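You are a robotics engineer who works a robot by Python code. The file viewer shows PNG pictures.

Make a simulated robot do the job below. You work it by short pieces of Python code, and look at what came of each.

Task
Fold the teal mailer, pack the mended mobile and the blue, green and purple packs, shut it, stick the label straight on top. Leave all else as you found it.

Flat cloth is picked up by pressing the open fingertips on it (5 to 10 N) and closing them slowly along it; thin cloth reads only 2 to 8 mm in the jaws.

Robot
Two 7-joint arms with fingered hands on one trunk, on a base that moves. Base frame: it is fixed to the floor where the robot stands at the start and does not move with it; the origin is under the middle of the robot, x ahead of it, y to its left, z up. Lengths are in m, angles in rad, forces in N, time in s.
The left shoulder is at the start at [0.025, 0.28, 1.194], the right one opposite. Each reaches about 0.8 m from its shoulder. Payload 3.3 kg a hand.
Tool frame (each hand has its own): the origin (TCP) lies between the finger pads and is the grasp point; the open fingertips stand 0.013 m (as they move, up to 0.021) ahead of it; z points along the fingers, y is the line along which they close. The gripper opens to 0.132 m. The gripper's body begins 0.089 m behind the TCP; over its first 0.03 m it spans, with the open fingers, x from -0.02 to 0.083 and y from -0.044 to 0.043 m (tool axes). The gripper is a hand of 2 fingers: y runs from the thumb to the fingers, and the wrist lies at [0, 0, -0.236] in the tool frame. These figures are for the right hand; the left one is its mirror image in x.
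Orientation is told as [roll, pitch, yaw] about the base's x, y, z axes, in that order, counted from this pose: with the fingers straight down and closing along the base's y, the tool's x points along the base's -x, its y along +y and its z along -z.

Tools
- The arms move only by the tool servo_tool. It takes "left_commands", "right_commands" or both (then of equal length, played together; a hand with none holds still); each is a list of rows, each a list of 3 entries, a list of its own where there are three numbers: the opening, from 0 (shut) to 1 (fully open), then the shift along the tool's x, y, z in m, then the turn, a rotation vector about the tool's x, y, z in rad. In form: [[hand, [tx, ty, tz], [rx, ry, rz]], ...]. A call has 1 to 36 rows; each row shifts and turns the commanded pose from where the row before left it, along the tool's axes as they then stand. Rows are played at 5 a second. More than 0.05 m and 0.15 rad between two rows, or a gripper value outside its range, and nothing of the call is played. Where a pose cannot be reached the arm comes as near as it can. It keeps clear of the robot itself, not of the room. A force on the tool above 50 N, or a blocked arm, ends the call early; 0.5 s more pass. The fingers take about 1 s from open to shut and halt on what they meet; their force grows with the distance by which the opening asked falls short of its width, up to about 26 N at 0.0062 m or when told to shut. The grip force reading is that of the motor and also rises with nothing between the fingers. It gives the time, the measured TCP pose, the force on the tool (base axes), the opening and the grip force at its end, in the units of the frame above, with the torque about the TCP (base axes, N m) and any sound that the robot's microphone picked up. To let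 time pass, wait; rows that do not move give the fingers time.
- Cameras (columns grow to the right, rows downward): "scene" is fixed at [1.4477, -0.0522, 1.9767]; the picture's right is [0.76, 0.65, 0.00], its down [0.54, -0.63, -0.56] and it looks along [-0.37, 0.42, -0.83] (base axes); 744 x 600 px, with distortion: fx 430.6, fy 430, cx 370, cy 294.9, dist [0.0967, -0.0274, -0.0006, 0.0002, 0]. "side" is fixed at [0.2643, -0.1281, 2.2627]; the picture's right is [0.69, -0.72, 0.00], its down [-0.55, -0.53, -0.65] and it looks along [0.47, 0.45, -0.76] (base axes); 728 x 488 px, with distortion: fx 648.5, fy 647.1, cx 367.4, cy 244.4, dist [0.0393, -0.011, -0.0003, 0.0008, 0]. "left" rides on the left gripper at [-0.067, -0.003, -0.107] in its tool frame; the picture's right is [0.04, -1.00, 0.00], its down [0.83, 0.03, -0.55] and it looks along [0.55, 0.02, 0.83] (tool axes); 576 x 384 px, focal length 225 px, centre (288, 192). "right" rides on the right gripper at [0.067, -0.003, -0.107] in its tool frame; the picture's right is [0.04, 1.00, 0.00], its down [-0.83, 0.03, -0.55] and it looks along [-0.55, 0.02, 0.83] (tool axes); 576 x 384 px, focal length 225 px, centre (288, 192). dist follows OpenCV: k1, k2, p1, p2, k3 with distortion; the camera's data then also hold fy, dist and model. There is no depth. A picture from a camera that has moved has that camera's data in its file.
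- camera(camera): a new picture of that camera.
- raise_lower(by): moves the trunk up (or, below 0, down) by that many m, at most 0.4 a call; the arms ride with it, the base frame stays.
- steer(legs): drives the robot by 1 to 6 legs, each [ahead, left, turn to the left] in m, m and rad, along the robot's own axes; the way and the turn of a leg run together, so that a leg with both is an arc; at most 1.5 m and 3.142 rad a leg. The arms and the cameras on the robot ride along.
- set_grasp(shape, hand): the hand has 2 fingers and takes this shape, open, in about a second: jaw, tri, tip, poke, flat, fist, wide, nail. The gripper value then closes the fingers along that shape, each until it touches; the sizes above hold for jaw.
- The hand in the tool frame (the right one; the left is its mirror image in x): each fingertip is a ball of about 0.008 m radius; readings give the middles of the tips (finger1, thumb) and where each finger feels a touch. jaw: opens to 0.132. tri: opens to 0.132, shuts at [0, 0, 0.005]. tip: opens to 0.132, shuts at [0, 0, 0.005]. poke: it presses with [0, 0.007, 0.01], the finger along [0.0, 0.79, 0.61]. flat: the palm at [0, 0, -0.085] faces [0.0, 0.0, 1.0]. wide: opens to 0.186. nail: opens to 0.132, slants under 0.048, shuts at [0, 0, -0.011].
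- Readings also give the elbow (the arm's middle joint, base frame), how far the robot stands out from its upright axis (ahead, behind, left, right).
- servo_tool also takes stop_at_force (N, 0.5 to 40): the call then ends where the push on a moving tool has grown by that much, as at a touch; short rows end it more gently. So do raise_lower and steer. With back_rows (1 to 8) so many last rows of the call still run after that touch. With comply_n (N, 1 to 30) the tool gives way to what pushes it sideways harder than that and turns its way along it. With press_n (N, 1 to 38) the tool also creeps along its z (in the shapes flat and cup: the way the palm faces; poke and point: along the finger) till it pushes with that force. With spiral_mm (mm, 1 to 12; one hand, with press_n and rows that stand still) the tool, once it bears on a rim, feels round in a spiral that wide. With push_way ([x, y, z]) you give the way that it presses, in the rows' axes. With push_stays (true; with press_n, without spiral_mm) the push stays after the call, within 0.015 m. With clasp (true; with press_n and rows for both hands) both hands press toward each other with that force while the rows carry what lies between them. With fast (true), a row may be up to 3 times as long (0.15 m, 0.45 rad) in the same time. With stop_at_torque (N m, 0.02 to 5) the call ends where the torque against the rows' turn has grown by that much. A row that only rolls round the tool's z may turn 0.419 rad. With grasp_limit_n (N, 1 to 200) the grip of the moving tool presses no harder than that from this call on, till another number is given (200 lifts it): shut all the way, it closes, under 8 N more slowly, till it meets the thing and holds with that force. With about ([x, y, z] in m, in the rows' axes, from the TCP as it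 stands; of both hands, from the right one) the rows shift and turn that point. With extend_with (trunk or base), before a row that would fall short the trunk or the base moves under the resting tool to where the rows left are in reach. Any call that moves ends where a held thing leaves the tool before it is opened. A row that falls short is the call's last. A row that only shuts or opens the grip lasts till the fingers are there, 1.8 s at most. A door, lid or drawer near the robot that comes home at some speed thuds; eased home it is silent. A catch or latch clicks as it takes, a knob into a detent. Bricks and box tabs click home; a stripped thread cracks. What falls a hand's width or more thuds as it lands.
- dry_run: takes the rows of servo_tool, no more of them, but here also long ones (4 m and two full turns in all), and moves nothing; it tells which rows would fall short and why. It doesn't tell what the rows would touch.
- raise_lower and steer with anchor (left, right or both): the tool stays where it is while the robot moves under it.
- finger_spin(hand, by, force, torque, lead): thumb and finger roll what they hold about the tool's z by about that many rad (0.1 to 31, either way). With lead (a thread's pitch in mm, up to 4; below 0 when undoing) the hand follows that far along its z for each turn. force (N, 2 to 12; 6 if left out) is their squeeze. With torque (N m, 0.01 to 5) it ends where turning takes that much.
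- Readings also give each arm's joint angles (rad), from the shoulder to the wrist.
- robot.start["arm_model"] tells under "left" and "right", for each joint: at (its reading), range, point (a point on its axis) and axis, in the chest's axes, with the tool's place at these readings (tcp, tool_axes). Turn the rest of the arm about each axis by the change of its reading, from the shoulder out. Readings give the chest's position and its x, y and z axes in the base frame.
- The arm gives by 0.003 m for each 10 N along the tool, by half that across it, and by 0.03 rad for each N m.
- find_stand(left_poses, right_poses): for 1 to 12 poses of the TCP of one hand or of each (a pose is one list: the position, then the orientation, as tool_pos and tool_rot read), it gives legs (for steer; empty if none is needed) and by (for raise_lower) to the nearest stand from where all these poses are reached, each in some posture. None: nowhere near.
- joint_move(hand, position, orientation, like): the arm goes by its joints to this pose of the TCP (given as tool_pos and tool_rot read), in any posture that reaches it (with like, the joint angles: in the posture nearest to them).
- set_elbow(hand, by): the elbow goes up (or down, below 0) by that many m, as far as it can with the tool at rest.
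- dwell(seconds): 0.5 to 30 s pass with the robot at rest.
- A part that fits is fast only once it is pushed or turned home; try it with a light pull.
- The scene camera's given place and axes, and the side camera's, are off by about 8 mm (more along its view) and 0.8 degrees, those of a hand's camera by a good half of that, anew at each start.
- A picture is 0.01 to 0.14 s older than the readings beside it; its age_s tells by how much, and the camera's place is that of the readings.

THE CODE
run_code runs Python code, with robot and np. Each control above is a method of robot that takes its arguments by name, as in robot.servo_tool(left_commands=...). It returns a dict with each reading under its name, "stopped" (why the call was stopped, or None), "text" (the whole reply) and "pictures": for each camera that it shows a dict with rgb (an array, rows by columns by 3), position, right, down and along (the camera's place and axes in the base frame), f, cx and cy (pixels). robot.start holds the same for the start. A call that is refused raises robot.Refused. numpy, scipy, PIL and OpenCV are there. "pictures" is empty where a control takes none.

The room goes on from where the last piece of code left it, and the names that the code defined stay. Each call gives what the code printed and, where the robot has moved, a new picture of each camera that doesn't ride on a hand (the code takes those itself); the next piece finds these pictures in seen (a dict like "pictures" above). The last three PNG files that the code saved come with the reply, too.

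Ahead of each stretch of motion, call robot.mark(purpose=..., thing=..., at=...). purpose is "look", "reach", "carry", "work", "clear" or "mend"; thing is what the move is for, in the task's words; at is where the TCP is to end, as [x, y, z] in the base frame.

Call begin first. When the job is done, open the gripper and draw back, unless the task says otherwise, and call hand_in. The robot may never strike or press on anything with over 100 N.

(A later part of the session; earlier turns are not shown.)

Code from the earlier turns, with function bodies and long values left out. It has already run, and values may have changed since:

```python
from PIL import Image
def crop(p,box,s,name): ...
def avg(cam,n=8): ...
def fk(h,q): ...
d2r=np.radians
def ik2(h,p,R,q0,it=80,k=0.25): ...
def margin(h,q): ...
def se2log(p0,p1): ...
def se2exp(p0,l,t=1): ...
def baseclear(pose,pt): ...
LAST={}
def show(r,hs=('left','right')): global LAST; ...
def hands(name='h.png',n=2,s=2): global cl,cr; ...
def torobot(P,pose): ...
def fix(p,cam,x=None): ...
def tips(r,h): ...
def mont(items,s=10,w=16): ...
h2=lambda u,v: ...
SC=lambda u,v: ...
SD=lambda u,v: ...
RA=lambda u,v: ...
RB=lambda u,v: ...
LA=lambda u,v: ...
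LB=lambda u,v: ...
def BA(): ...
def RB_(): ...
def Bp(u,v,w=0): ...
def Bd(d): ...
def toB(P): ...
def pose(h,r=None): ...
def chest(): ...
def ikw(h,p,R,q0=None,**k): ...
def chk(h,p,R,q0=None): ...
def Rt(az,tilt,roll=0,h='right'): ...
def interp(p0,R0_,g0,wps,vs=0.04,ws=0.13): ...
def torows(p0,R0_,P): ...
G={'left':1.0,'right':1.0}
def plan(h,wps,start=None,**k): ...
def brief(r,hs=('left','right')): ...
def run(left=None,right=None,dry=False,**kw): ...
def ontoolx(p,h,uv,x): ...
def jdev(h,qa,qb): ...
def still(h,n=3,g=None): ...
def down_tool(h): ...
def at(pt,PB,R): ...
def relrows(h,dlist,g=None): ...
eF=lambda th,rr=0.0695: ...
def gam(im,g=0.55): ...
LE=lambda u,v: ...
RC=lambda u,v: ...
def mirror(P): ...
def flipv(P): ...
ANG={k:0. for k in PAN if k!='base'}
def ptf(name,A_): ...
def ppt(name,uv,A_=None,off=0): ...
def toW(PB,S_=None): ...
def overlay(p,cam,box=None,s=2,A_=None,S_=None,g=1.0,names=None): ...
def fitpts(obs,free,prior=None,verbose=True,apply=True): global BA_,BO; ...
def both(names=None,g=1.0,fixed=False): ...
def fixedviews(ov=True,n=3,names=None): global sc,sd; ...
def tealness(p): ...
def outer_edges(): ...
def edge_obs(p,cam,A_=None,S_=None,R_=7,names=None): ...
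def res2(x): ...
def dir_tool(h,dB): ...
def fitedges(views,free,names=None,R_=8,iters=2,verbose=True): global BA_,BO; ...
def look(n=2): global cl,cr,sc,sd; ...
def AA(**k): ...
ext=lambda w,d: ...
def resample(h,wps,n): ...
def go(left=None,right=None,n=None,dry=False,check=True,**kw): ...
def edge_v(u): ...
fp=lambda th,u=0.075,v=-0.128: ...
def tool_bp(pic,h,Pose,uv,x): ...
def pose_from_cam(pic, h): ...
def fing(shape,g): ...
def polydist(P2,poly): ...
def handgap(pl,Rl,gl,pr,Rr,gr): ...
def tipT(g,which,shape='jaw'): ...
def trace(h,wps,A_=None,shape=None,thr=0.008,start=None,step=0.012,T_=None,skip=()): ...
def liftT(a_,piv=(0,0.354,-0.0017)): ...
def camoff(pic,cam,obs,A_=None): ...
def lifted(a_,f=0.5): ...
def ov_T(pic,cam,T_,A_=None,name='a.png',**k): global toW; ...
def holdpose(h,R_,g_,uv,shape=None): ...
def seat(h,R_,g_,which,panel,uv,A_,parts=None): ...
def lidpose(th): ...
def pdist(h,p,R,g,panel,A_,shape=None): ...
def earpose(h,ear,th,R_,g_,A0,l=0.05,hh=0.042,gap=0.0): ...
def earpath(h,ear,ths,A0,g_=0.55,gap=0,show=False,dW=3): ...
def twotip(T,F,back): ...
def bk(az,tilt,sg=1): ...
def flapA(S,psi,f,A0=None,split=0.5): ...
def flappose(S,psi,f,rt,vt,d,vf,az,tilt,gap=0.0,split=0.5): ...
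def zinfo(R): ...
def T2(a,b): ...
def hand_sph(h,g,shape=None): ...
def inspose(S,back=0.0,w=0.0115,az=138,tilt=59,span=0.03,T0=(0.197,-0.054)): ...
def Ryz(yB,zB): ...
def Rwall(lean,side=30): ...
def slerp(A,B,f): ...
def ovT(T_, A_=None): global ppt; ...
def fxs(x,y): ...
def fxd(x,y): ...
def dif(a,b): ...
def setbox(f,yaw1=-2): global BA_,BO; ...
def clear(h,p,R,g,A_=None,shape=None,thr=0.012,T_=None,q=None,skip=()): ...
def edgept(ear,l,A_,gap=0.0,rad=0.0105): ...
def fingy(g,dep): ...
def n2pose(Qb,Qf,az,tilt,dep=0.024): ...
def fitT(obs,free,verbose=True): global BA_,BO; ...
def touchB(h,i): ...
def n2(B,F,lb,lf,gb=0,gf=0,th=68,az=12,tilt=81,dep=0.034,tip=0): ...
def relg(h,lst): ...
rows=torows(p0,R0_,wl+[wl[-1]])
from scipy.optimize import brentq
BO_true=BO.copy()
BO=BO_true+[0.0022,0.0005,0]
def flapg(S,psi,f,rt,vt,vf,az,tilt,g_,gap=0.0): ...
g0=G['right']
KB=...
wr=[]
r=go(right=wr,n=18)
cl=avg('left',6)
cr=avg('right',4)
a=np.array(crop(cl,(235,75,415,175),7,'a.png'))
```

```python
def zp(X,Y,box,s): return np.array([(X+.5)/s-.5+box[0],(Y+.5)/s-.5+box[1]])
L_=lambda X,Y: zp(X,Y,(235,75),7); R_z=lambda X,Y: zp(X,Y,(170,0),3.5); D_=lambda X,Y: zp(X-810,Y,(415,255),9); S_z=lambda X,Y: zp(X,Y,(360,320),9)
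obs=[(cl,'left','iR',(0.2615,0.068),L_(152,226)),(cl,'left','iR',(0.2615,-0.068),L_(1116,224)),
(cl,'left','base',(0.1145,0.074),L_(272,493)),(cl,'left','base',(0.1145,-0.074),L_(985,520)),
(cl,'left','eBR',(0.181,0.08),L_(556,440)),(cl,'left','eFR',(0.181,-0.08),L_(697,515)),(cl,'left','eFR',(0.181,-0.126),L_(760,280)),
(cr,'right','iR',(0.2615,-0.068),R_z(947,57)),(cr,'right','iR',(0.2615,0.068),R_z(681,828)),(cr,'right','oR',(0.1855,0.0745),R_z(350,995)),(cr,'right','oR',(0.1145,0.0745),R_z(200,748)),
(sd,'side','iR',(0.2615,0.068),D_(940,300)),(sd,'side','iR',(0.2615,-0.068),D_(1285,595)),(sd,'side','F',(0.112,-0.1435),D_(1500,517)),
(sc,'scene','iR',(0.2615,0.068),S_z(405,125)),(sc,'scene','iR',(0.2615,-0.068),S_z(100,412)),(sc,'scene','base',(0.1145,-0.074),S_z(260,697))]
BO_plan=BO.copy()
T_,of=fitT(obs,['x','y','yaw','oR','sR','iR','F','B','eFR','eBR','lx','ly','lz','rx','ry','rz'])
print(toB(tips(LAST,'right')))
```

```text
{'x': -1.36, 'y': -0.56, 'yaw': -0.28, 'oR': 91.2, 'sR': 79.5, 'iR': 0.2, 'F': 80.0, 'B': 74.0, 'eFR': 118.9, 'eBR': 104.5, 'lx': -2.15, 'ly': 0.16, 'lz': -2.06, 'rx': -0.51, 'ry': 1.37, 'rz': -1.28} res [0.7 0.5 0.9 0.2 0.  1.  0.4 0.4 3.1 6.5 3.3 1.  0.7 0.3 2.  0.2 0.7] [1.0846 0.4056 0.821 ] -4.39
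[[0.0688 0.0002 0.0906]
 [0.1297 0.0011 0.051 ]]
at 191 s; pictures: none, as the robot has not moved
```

```python
ANG.update(oR=92,sR=45,iR=35)
KR=np.array([(91,82,.046,0,.047,0,175,31),(90,100,.043,0,.047,0,175,24),(89,120,.038,0,.047,0,175,18),(89,140,.032,0,.046,0,170,12),(89,165,.028,0,.045,0,162,10),(89,178,.027,0,.045,0,160,10)],float)
def kf(K,f):
    return [np.interp(f,K[:,1],K[:,i]) for i in range(K.shape[1])]
for f in (82,90,100,110,120,130,140,150,160,170,178):
    k=kf(KR,f); p,R,g=flappose('R',*k); A_=flapA('R',k[0],f)
    print(f,toB(p).round(4),zinfo(R),round(g,3),clear('right',p,R,g,A_,thr=0.008), 'q',ikw('right',p,R,np.array(LAST['right_joint angles']))[1].round(4))
print(G, toB(pose('right')[0]), zinfo(pose('right')[1]))
```

```text
82 [ 0.0969 -0.0002  0.0731] az 175 tilt 37 0.447 {'ttip-oR': 0, 't0-oR': 5, 'ftip-iR': 0, 'f0-iR': 6} q 0.0
90 [ 0.0961 -0.0002  0.0694] az 175 tilt 33 0.437 {'ttip-oR': 0, 't0-oR': 5, 'ftip-iR': 0, 'f0-iR': 6} q 0.0
100 [ 0.0956 -0.0002  0.0646] az 175 tilt 28 0.419 {'ttip-oR': 0, 't0-oR': 4, 'ftip-iR': 0, 'f0-iR': 6} q 0.0
110 [ 0.0957 -0.0002  0.0592] az 175 tilt 24 0.398 {'ttip-oR': 0, 't0-oR': 4, 'ftip-iR': 0, 'f0-iR': 6} q 0.0
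120 [ 0.0966 -0.0001  0.054 ] az 175 tilt 20 0.37 {'ttip-oR': 0, 't0-oR': 4, 'ftip-iR': 0, 'f0-iR': 5} q 0.0
130 [ 0.0978 -0.0002  0.0486] az 173 tilt 17 0.334 {'ttip-oR': 0, 't0-oR': 4, 'ftip-iR': 0, 'f0-iR': 5} q 0.0
140 [ 0.0998 -0.0002  0.0435] az 171 tilt 14 0.293 {'ttip-oR': 0, 't0-oR': 4, 'ftip-iR': 0, 'f0-iR': 5} q 0.0
150 [ 0.1022 -0.0002  0.0396] az 166 tilt 10 0.245 {'ttip-oR': 0, 't0-oR': 3, 'ftip-iR': 0, 'f0-iR': 4} q 0.0
160 [ 0.105  -0.0003  0.0362] az 157 tilt 7 0.193 {'ttip-oR': 0, 't0-oR': 3, 'ftip-iR': 0, 'f0-iR': 4} q 0.0
170 [ 0.1082 -0.0003  0.0334] az 136 tilt 4 0.138 {'ftip-eBR': 3, 'f0-eBR': 7, 'ttip-oR': 0, 't0-oR': 3, 'ftip-iR': 0, 'f0-iR': 4} q 0.0
178 [ 0.1109 -0.0003  0.0318] az 90 tilt 3 0.091 {'ftip-eBR': 2, 'f0-eBR': 4, 'ttip-oR': 0, 't0-oR': 3, 'ftip-iR': 0, 'f0-iR': 4} q 0.0
{'left': 0.61, 'right': 0.41583743786311017} [0.1019 0.0005 0.0743] az 175 tilt 33
at 191 s; pictures: none, as the robot has not moved
```

```python
P=[]
for f in (90,100): 
    p,R,g=flappose('R',*kf(KR,f)); 
    # keep the opening: finger tip where planned, thumb further in
    P.append((p+R[:,1]*(g-G['right'])*0.066,R,G['right']))
for f in (118,130,141): P.append(flappose('R',*kf(KR,f)))
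print([round(x[2],3) for x in P])
robot.mark(purpose='work',thing='teal mailer: roll the right inner wall in',at=P[-1][0].tolist())
r=run(right=torows(*pose('right'),P)+still('right',1,P[-1][2]),stop_at_force=10)
print(r['text'][-600:]); print(LAST['left_force'],LAST['right_touch'])
ANG.update(oR=90,sR=75,iR=65,eFR=95,eBR=95)
V=look(); both(); fixedviews(False)
```

```text
[0.416, 0.416, 0.376, 0.334, 0.289]
t 192.2 stopped: stopped in row 3 (right hand): the force on the tool changed by as much as was asked; the commanded pose now lies on the row's line, as far along as the tool got {'left_touch': [[0.0085, 0.0569, -0.0351], [0.0085, -0.0589, -0.049]], 'right_touch': [[0.0049, 0.0353, 0.0139], [0.0009, -0.0276, 0.0084]], "right joints allow a turn about the tool's z of": [2.094, -4.189], 'stopped in row 3 (right hand)': "the force on the tool changed by as much as was asked; the commanded pose now lies on the row's line, as far along as the tool got"}
  right tcpB [0.093  0.0007 0.0691] zB [-0.49  0.04 -0.87] F_B [ 1.5 -0.1  4.8] gap 0.0529 gf 5.5 tipsB [[0.0607, 0.0009, 0.0826], [0.1205, 0.0013, 0.048]] q [1.41, 0.86, -1.84, 1.94, -0.78, -0.02, 1.0]
ght_joint angles: [1.412, 0.855, -1.841, 1.944, -0.775, -0.016, 1.002]
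right_elbow: [1.4757, 0.2589, 1.2307]
right joints allow a turn about the tool's z of: [2.094, -4.189]
trunk travel left (down, up): [-0.555, 0.205]
robot x, y, heading: [0.9781, 0.0697, 1.492]
stands out: [0.417, 0.304, 0.491, 0.551]
chest position: [0.9781, 0.0741, 1.2735]
chest axes: [[0.0777, 0.9969, -0.0125], [-0.997, 0.0777, 0.0004], [0.0014, 0.0124, 0.9999]]
stopped in row 3 (right hand): the force on the tool changed by as much as was asked; the commanded pose now lies on the row's line, as far along as the tool got
[-0.2, -0.2, 3.7] [[0.0049, 0.0353, 0.0139], [0.0009, -0.0276, 0.0084]]
at 192 s; pictures: scene, side, hl.png, hr.png, fx.png
```

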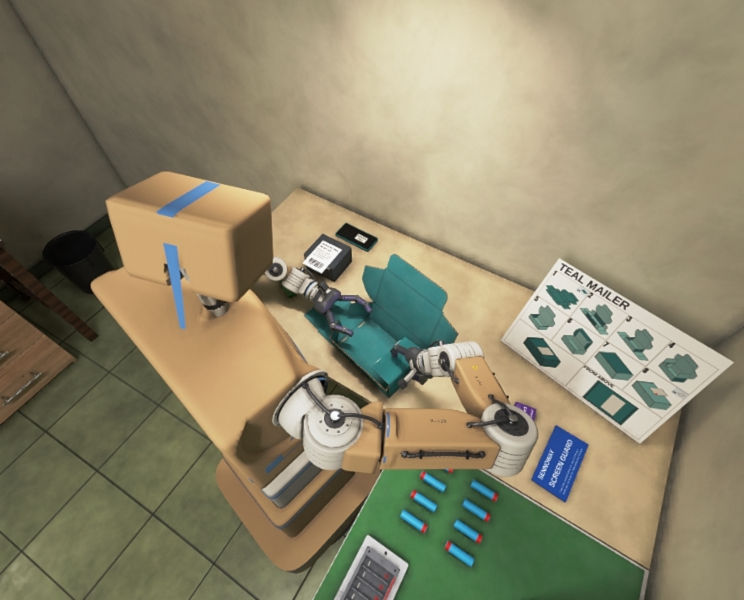

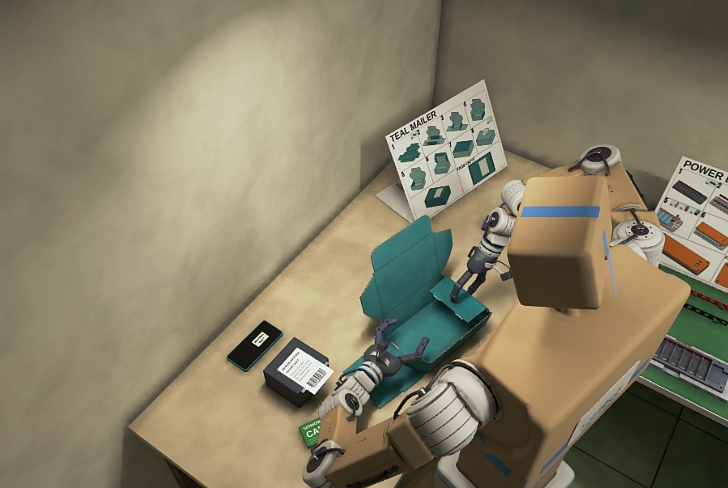

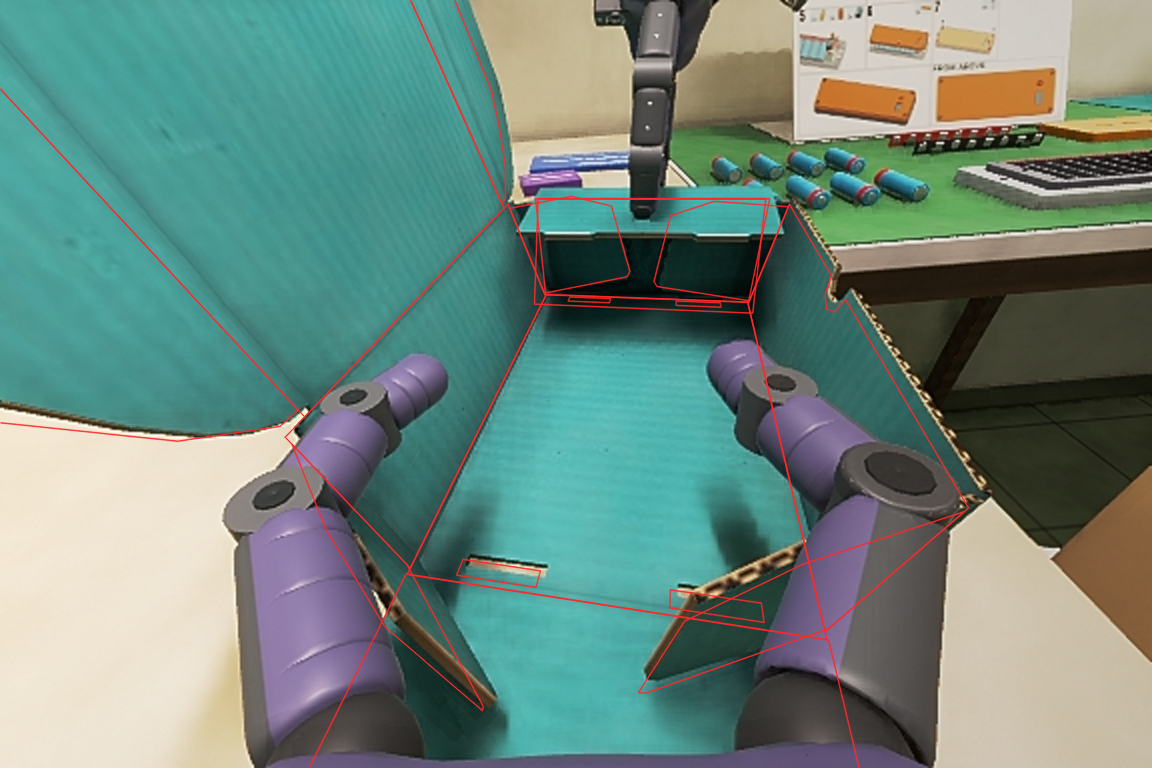

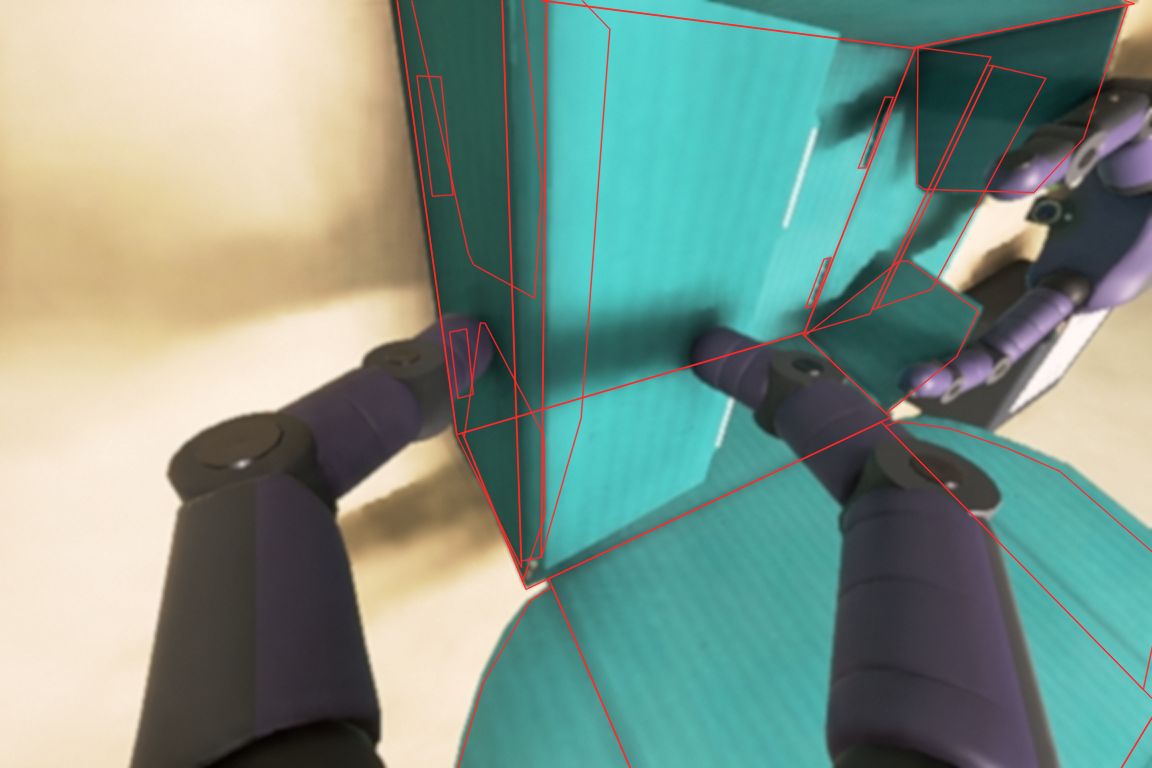

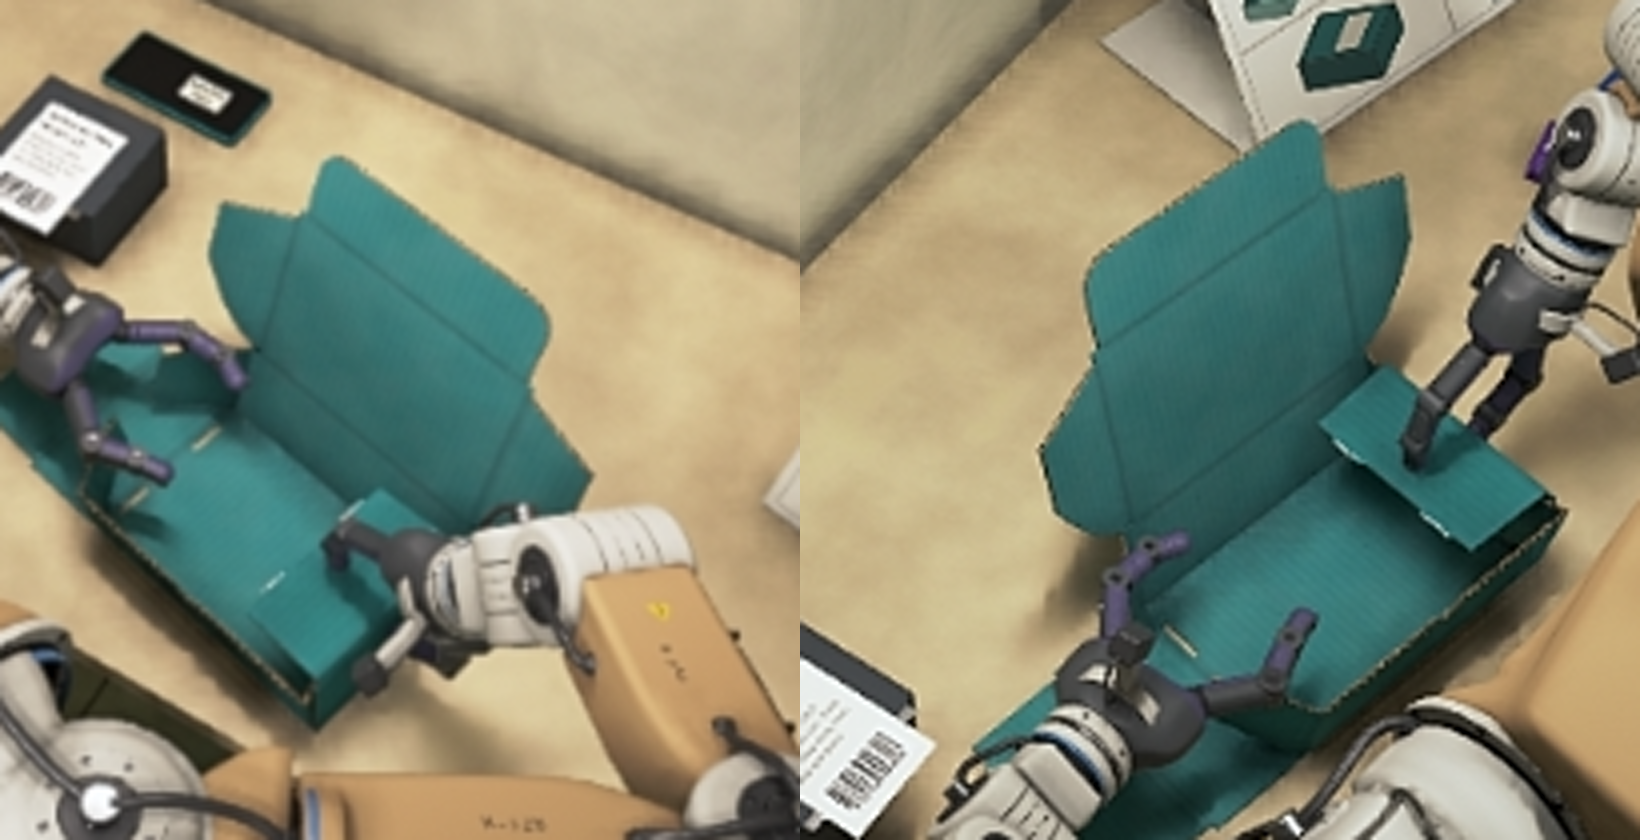

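```python
cl=avg('left',6); cr=avg('right',4)
a=np.array(crop(cl,(235,75,415,175),7,'a.png')); Image.fromarray(gam(a,0.6)).save('a.png')
Image.fromarray(np.hstack([overlay(sc,'scene',(360,320,450,410),9,names=[],g=0.7),overlay(sd,'side',(415,255,505,345),9,names=[],g=0.7)])).save('b.png')
Image.fromarray(overlay(cr,'right',(170,0,460,310),3.5,names=[],g=0.8)).save('c.png')
print(LAST['left_force'],LAST['right_force'],LAST['right_torque'] if 'right_torque' in LAST else list(LAST.keys()))
print(toB(pose('left')[0]),touchB('right',0),touchB('right',1))
```

```text
[-0.2, -0.2, 3.7] [1.5, -0.2, 4.8] [-0.04, 0.09, 0.0]
[-0.0905  0.0094  0.0771] [ 0.0553 -0.0039  0.074 ] [0.113  0.0003 0.0483]
at 192 s; pictures: a.png, b.png, c.png
```

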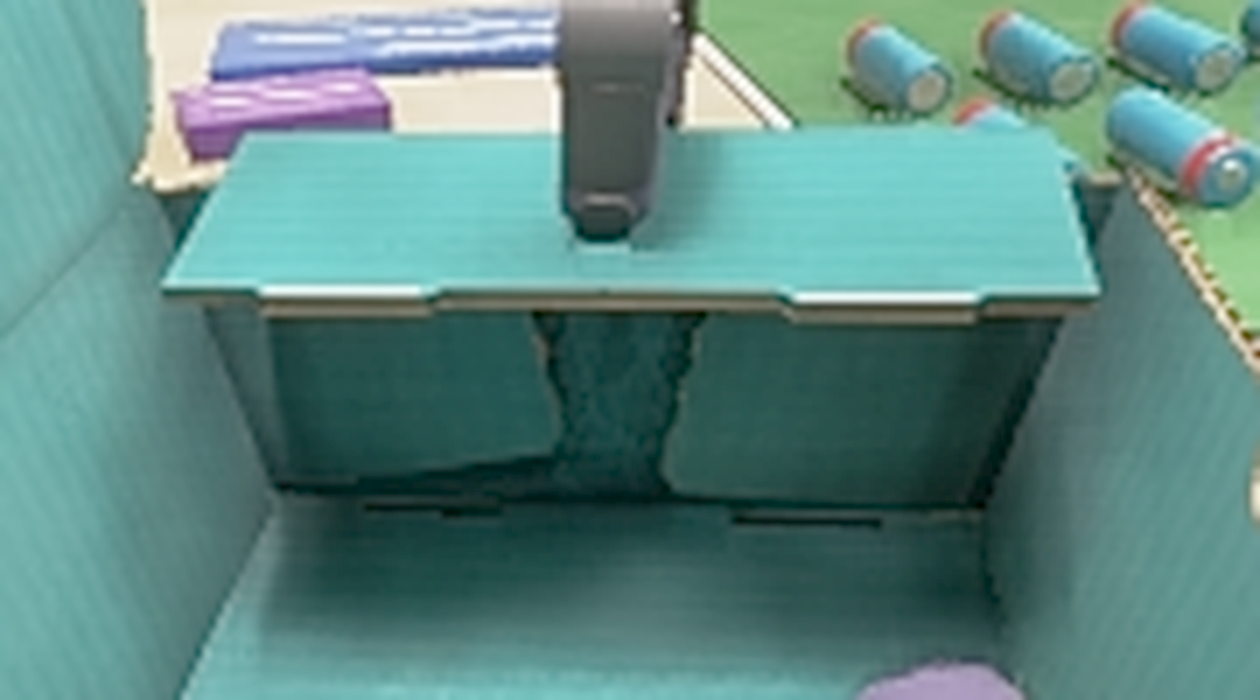

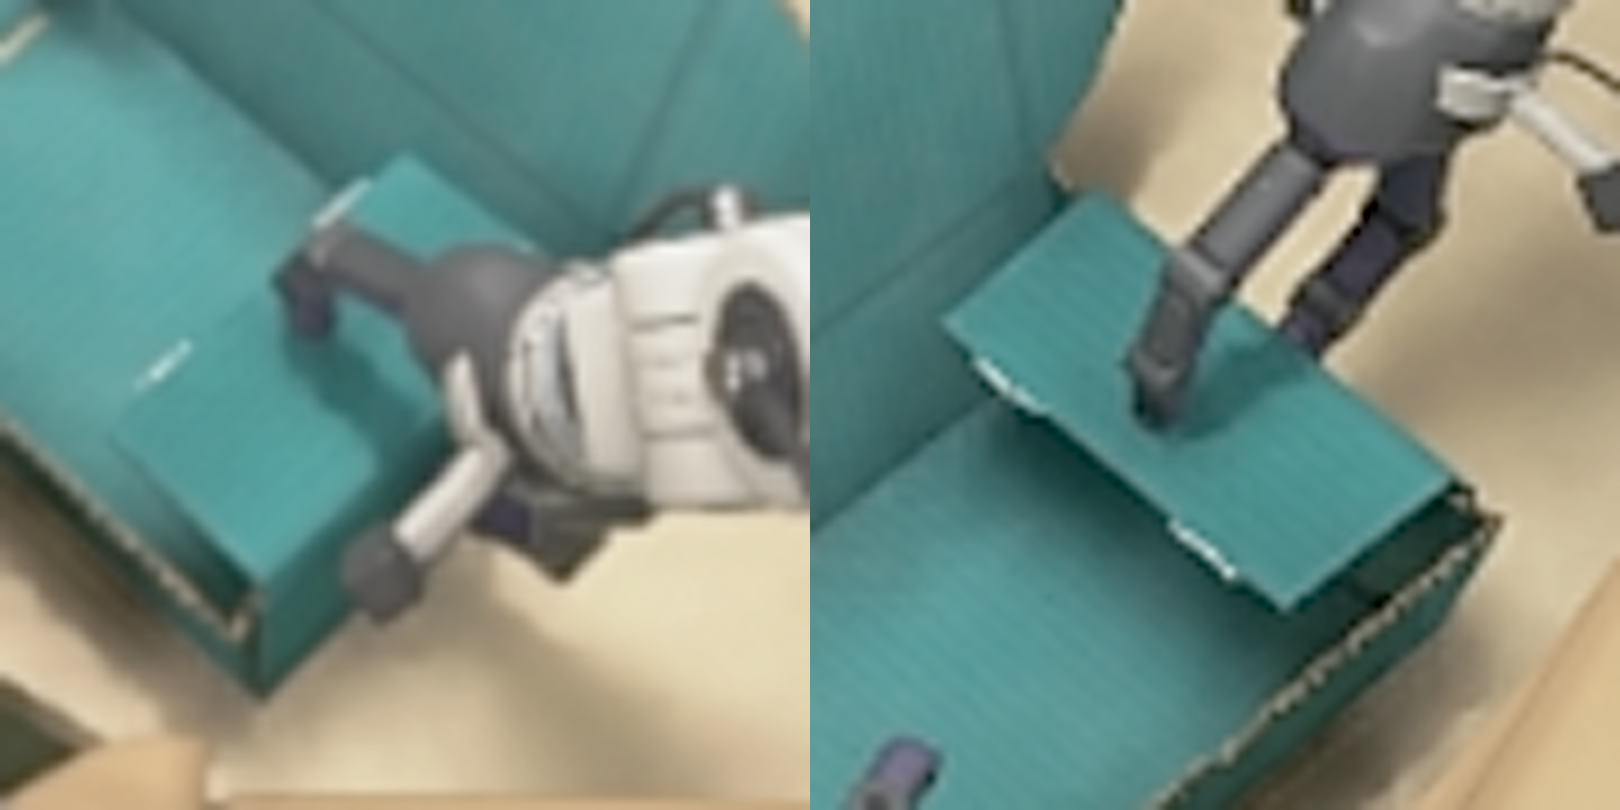

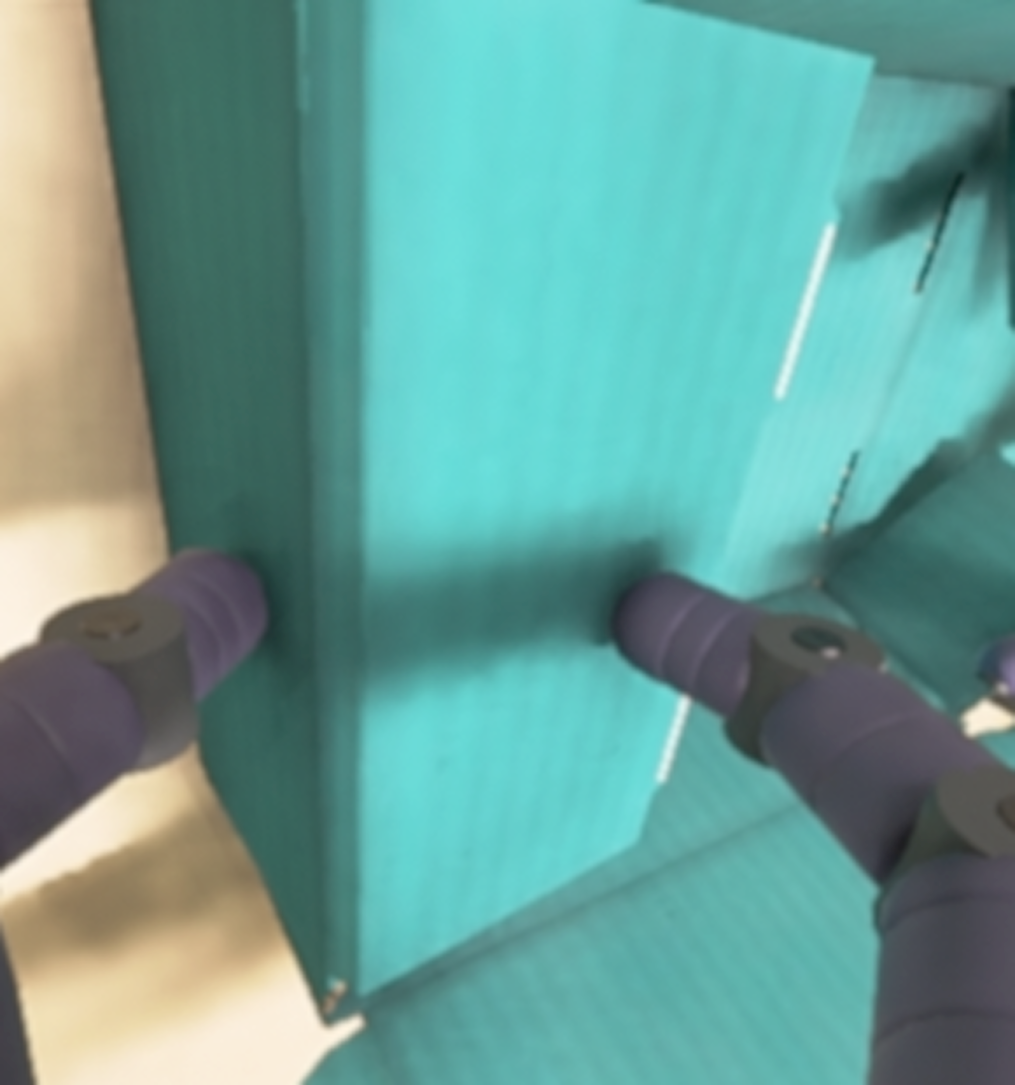

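```python
obs=[(cl,'left','iR',(0.2615,0.068),L_(165,300)),(cl,'left','iR',(0.2615,-0.068),L_(1098,308)),
(cl,'left','iR',(0.192,0.071),L_(240,142)),(cl,'left','iR',(0.192,-0.071),L_(1047,140)),
(cl,'left','base',(0.1145,0.074),L_(273,490)),(cl,'left','base',(0.1145,-0.074),L_(987,515)),
(cl,'left','eBR',(0.181,0.08),L_(562,440)),(cl,'left','eFR',(0.181,-0.08),L_(662,475)),
(cr,'right','iR',(0.2615,-0.068),R_z(874,59)),(cr,'right','iR',(0.2615,0.068),R_z(640,843)),(cr,'right','iR',(0.192,0.071),R_z(359,992)),(cr,'right','oR',(0.1855,0.0745),R_z(335,1018)),
(sd,'side','iR',(0.2615,0.068),D_(943,320)),(sd,'side','iR',(0.2615,-0.068),D_(1288,610)),(sd,'side','F',(0.112,-0.1435),D_(1500,517)),(sd,'side','iR',(0.192,-0.071),D_(1447,480)),(sd,'side','iR',(0.192,0.071),D_(1092,194)),
(sc,'scene','iR',(0.2615,0.068),S_z(410,150)),(sc,'scene','iR',(0.2615,-0.068),S_z(108,432)),(sc,'scene','base',(0.1145,-0.074),S_z(260,697))]
ANG.update(oR=92,sR=40,iR=50)
T_,of=fitT(obs,['x','y','yaw','oR','sR','iR','F','B','eFR','eBR','lx','ly','lz','rx','ry','rz'])
print(toB(tips(LAST,'right')))
p,R=pose('right')
for pn in('oR','iR'): print(pn,pdist('right',p,R,(LAST['right_finger_gap'])/0.132,pn,ANG))
```

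```text
{'x': -1.26, 'y': -0.07, 'yaw': 0.72, 'oR': 87.8, 'sR': 78.0, 'iR': 16.5, 'F': 79.6, 'B': 76.3, 'eFR': 106.7, 'eBR': 102.0, 'lx': -0.42, 'ly': 2.69, 'lz': -3.9, 'rx': 0.64, 'ry': -0.17, 'rz': -3.6} res [0.5 0.2 1.1 0.5 0.7 0.7 0.  0.4 0.7 0.1 0.7 3.1 2.4 0.9 0.3 2.1 0.7 1.6 0.9 0.7] [1.0834 0.4056 0.821 ] -3.67
[[ 0.062   0.0003  0.0826]
 [ 0.1218 -0.0001  0.048 ]]
oR (np.float64(-0.004639341066562028), 'ttip')
iR (np.float64(0.00047387966804682616), 'ftip')
at 192 s; pictures: none, as the robot has not moved
```

```python
BA_=d2r(-4.0)
KR=np.array([(90,90,.047,0,.051,0,175,30),(90,105,.044,0,.050,0,175,24),(90,120,.039,0,.049,0,175,18),(90,140,.033,0,.048,0,170,12),(90,165,.028,0,.047,0,162,10),(90,178,.027,0,.047,0,160,10)],float)
up=np.array([0,0,0.003]); gnow=LAST['right_finger_gap']/0.132; print(gnow,G)
P=[]
for f in (100,110,122,134,145):
    p,R,g=flappose('R',*kf(KR,f)); P.append((p+up,R,g)); print(f,toB(p+up).round(4),zinfo(R),round(g,3))
p0,R0_=pose('right'); print(toB(p0),zinfo(R0_))
```

```text
0.40075757575757576 {'left': 0.61, 'right': 0.2885101593672167}
100 [ 0.0937 -0.0002  0.0684] az 174 tilt 25 0.432
110 [ 0.0937 -0.0002  0.0626] az 174 tilt 21 0.407
122 [ 0.0948 -0.0001  0.0556] az 174 tilt 16 0.371
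134 [ 0.0968 -0.0002  0.0491] az 170 tilt 12 0.325
145 [ 0.0994 -0.0002  0.0439] az 164 tilt 8 0.275
[0.0943 0.0002 0.0691] az 175 tilt 29
at 192 s; pictures: none, as the robot has not moved
```

```python
P=[]
for f,g_,rt in ((106,0.37,.045),(120,0.335,.040),(133,0.30,.035),(146,0.26,.031)):
    k=kf(KR,f); (p,R,g),d=flapg('R',90,f,rt,0,0,k[6],k[7],g_); P.append((p+up,R,g)); print(f,toB(p+up).round(4),zinfo(R),round(g,3),'d',round(d,4))
rows=torows(*pose('right'),P); print([round(np.linalg.norm(x[2]),3) for x in rows])
robot.mark(purpose='work',thing='teal mailer: roll the right inner wall in',at=P[-1][0].tolist())
r=run(right=rows+still('right',1,P[-1][2]),stop_at_force=14)
print(LAST['left_force'],LAST['right_touch'],r.get('sound'))
ANG.update(oR=90,sR=80,iR=66,eFR=92,eBR=92)
V=look(); both()
a=np.array(crop(cl,(235,75,415,175),7,'a.png')); Image.fromarray(gam(a,0.6)).save('a.png')
```

```text
106 [ 0.0974 -0.0002  0.0667] az 175 tilt 25 0.37 d 0.0425
120 [ 0.0985 -0.0001  0.0591] az 175 tilt 22 0.335 d 0.0409
133 [ 0.0999 -0.0002  0.0519] az 173 tilt 19 0.3 d 0.0409
Traceback (most recent call last):
  File "code131", line 3, in <module>
    k=kf(KR,f); (p,R,g),d=flapg('R',90,f,rt,0,0,k[6],k[7],g_); P.append((p+up,R,g)); print(f,toB(p+up).round(4),zinfo(R),round(g,3),'d',round(d,4))
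                          ~~~~~^^^^^^^^^^^^^^^^^^^^^^^^^^^^^^
  File "code119", line 4, in flapg
    d=brentq(lambda d:flappose(S,psi,f,rt,vt,d,vf,az,tilt,gap)[2]-g_,0.005,0.069); w=flappose(S,psi,f,rt,vt,d,vf,az,tilt,gap); return (w[0],w[1],g_),d
ValueError: f(a) and f(b) must have different signs
at 192 s; pictures: none, as the robot has not moved
```

```python
def flapg(S,psi,f,rt,vt,vf,az,tilt,g_,gap=0.0):
    ds=np.linspace(0.005,0.069,33); gs=np.array([flappose(S,psi,f,rt,vt,d,vf,az,tilt,gap)[2] for d in ds]); lo=ds[gs.argmin()]
    d=brentq(lambda d:flappose(S,psi,f,rt,vt,d,vf,az,tilt,gap)[2]-g_,lo,0.069); w=flappose(S,psi,f,rt,vt,d,vf,az,tilt,gap); return (w[0],w[1],g_),d
P=[]
for f,g_,rt in ((106,0.37,.045),(120,0.34,.040),(133,0.305,.035),(146,0.26,.031)):
    k=kf(KR,f); (p,R,g),d=flapg('R',90,f,rt,0,0,k[6],k[7],g_); P.append((p+up,R,g)); print(f,toB(p+up).round(4),zinfo(R),round(g,3),'d',round(d,4))
rows=torows(*pose('right'),P); print([round(np.linalg.norm(x[2]),3) for x in rows])
robot.mark(purpose='work',thing='teal mailer: roll the right inner wall in',at=P[-1][0].tolist())
r=run(right=rows+still('right',1,P[-1][2]),stop_at_force=14)
print(LAST['left_force'],LAST['right_touch'],r.get('sound'))
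ANG.update(oR=90,sR=80,iR=66,eFR=92,eBR=92)
V=look(); both()
a=np.array(crop(cl,(235,75,415,175),7,'a.png')); Image.fromarray(gam(a,0.6)).save('a.png')
```

```text
106 [ 0.0974 -0.0002  0.0667] az 175 tilt 25 0.37 d 0.0425
120 [ 0.098  -0.0001  0.0588] az 175 tilt 21 0.34 d 0.0419
133 [ 0.0993 -0.0002  0.0515] az 173 tilt 17 0.305 d 0.0423
146 [ 0.1011 -0.0002  0.0445] az 169 tilt 12 0.26 d 0.0441
[np.float64(0.064), np.float64(0.074), np.float64(0.061), np.float64(0.089)]
t 193.6 stopped: stopped in row 3 (right hand): the force on the tool changed by as much as was asked; the commanded pose now lies on the row's line, as far along as the tool got {'left_touch': [[0.0086, 0.0577, -0.035], [0.0089, -0.0592, -0.0488]], 'right_touch': [[0.0048, 0.0339, 0.0131], [-0.0009, -0.0251, 0.0078]], "right joints allow a turn about the tool's z of": [1.92, -4.189], 'stopped in row 3 (right hand)': "the force on the tool changed by as much as was asked; the commanded pose now lies on the row's line, as far along as the tool got"}
  right tcpB [0.0975 0.0011 0.0729] zB [-0.41  0.03 -0.91] F_B [ 1.3 -0.2  6. ] gap 0.0498 gf 5.8 tipsB [[0.0643, 0.0011, 0.0831], [0.125, 0.0013, 0.0563]] q [1.45, 0.8, -1.84, 1.95, -0.87, -0.04, 1.07]
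[0.4, -0.5, 2.8] [[0.0048, 0.0339, 0.0131], [-0.0009, -0.0251, 0.0078]] None
at 194 s; pictures: scene, side, hl.png, hr.png, a.png
```

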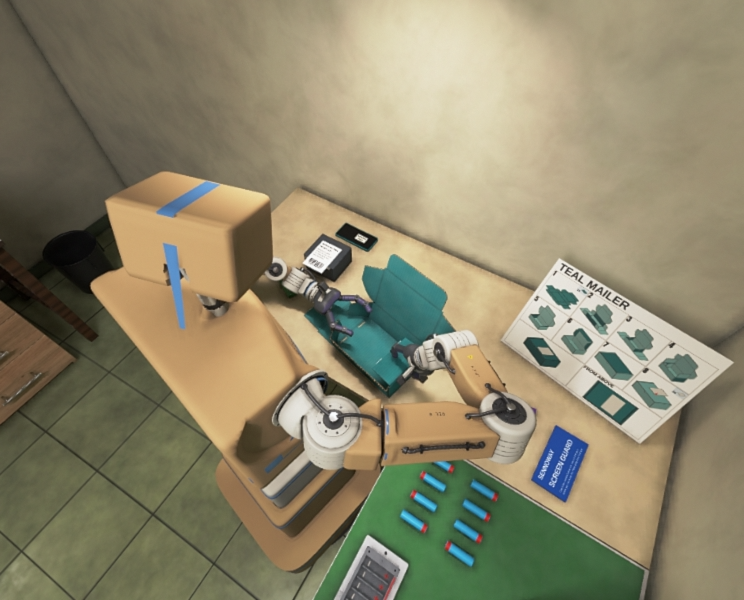

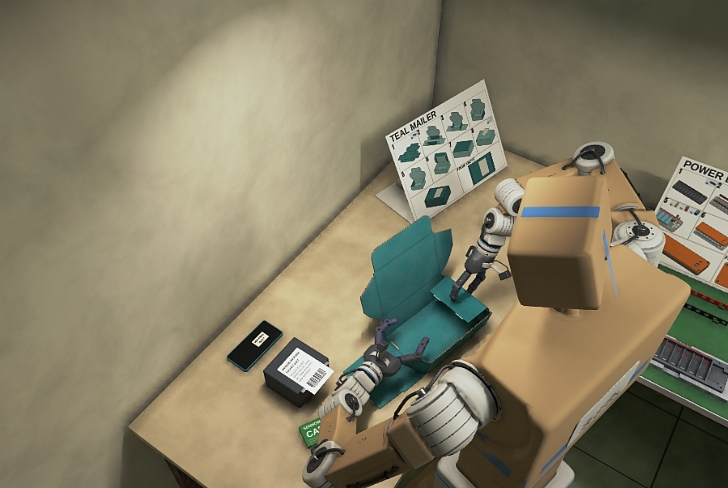

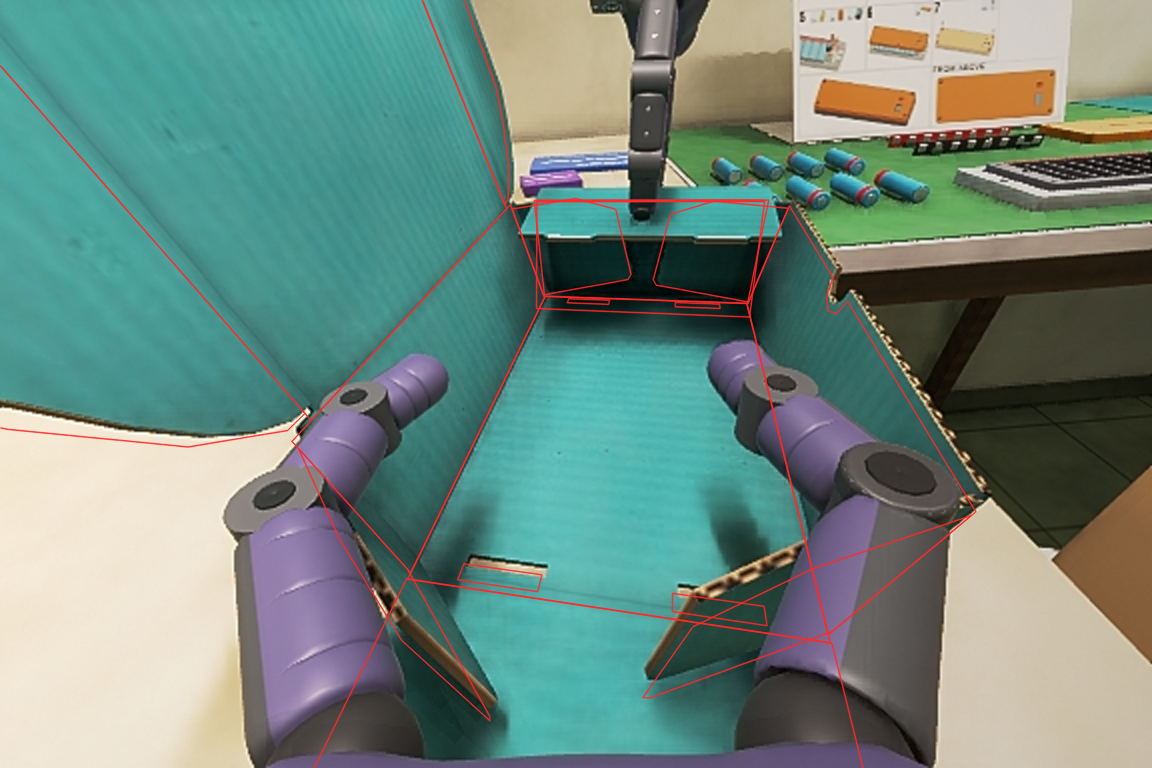

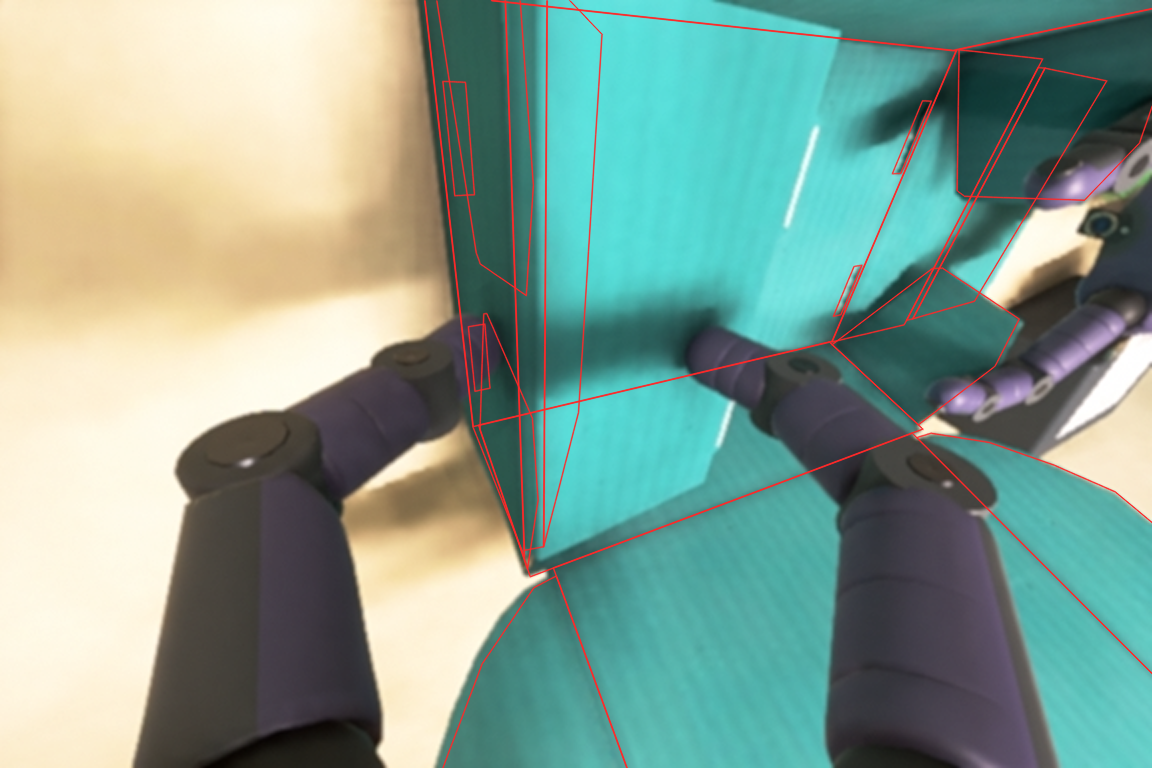

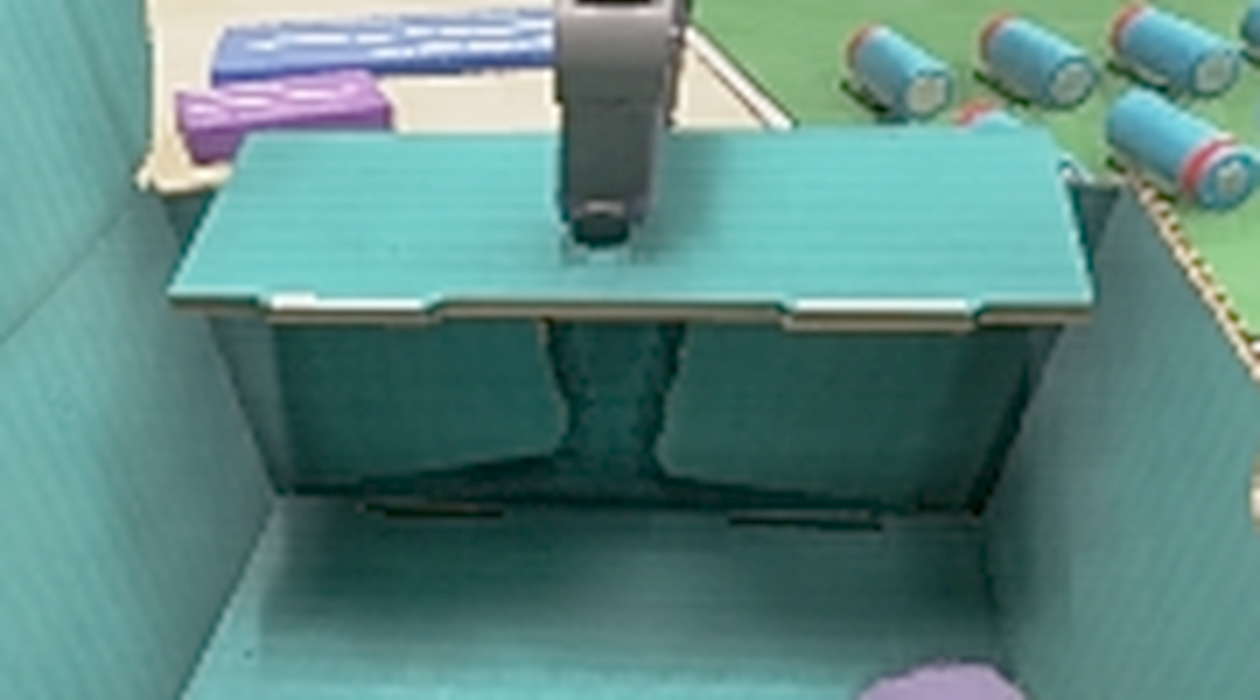

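```python
def rollpose(S,f,d,tw,tu=0.1265,H=None,g_=None,az=175,v=0.0005):
    sg=1 if S=='R' else -1
    if H is None: H=np.array([np.interp(f,[90,180],[0.110,0.1085]),np.interp(f,[90,150,180],[0.0757,0.0745,0.0735])])
    e=np.array([-np.sin(d2r(f)),np.cos(d2r(f))]); n=np.array([np.cos(d2r(f)),np.sin(d2r(f))]); F=H+d*e+0.0097*n
    if g_ is not None:
        s_=2*(0.0085+0.066*g_); tw=F[1]-np.sqrt(max(s_**2-(tu-F[0])**2,0))
    w=twotip((sg*tu,v,tw),(sg*F[0],v,F[1]),bk(az,20,sg))
    return (w[0],w[1],w[2] if g_ is None else g_),F,tw
g0=LAST['right_finger_gap']/0.132; P=[]
for f,d,tw,tu,g_ in ((103,.046,0,.1265,g0),(114,.047,0,.1265,g0),(126,.0475,0,.126,g0-0.032),(138,.048,.032,.1255,None),(150,.049,.029,.125,None)):
    w,F,tw=rollpose('R',f,d,tw,tu,g_=g_); P.append(w); print(f,toB(w[0]).round(4),zinfo(w[1]),round(w[2],3),F.round(4),round(tw,4))
rows=torows(*pose('right'),P); print([round(float(np.linalg.norm(x[2])),3) for x in rows])
```

```text
103 [0.0961 0.0004 0.0693] az 174 tilt 17 0.377 [0.0628 0.0745] 0.0545
114 [0.0961 0.0004 0.0598] az 174 tilt 17 0.377 [0.0627 0.065 ] 0.0451
126 [0.0968 0.0004 0.0522] az 172 tilt 14 0.345 [0.0653 0.0549] 0.0398
138 [0.0989 0.0004 0.0436] az 172 tilt 13 0.305 [0.0699 0.0456] 0.032
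150 [0.1013 0.0003 0.0379] az 169 tilt 9 0.246 [0.0761 0.0369] 0.029
[0.118, 0.003, 0.058, 0.004, 0.079]
at 194 s; pictures: none, as the robot has not moved
```

```python
robot.mark(purpose='work',thing='teal mailer: roll the right inner wall in',at=P[-1][0].tolist())
r=run(right=rows+still('right',1,P[-1][2]),stop_at_force=20)
print(LAST['left_force'],LAST['right_touch'],r.get('sound'))
ANG.update(oR=90,sR=80,iR=70,eFR=90,eBR=90)
V=look(); both()
a=np.array(crop(cl,(235,75,415,175),7,'a.png')); Image.fromarray(gam(a,0.6)).save('a.png')
```

```text
t 194.9 stopped: stopped in row 3 (right hand): the force on the tool changed by as much as was asked; the commanded pose now lies on the row's line, as far along as the tool got {'left_touch': [[0.0076, 0.057, -0.0349], [0.0086, -0.0581, -0.049]], 'right_touch': [[0.0047, 0.0192, 0.0099], [0.0004, -0.0223, 0.0058]], "right joints allow a turn about the tool's z of": [1.92, -4.363], 'stopped in row 3 (right hand)': "the force on the tool changed by as much as was asked; the commanded pose now lies on the row's line, as far along as the tool got"}
  right tcpB [0.097  0.0025 0.0767] zB [-0.32  0.04 -0.95] F_B [ 3.4 -0.5  9.3] gap 0.0402 gf 24.4 tipsB [[0.0753, 0.0021, 0.0808], [0.1217, 0.0027, 0.0645]] q [1.49, 0.72, -1.83, 1.96, -0.98, -0.09, 1.18]
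[-1.1, 0.4, 2.5] [[0.0047, 0.0192, 0.0099], [0.0004, -0.0223, 0.0058]] None
at 195 s; pictures: scene, side, hl.png, hr.png, a.png
```

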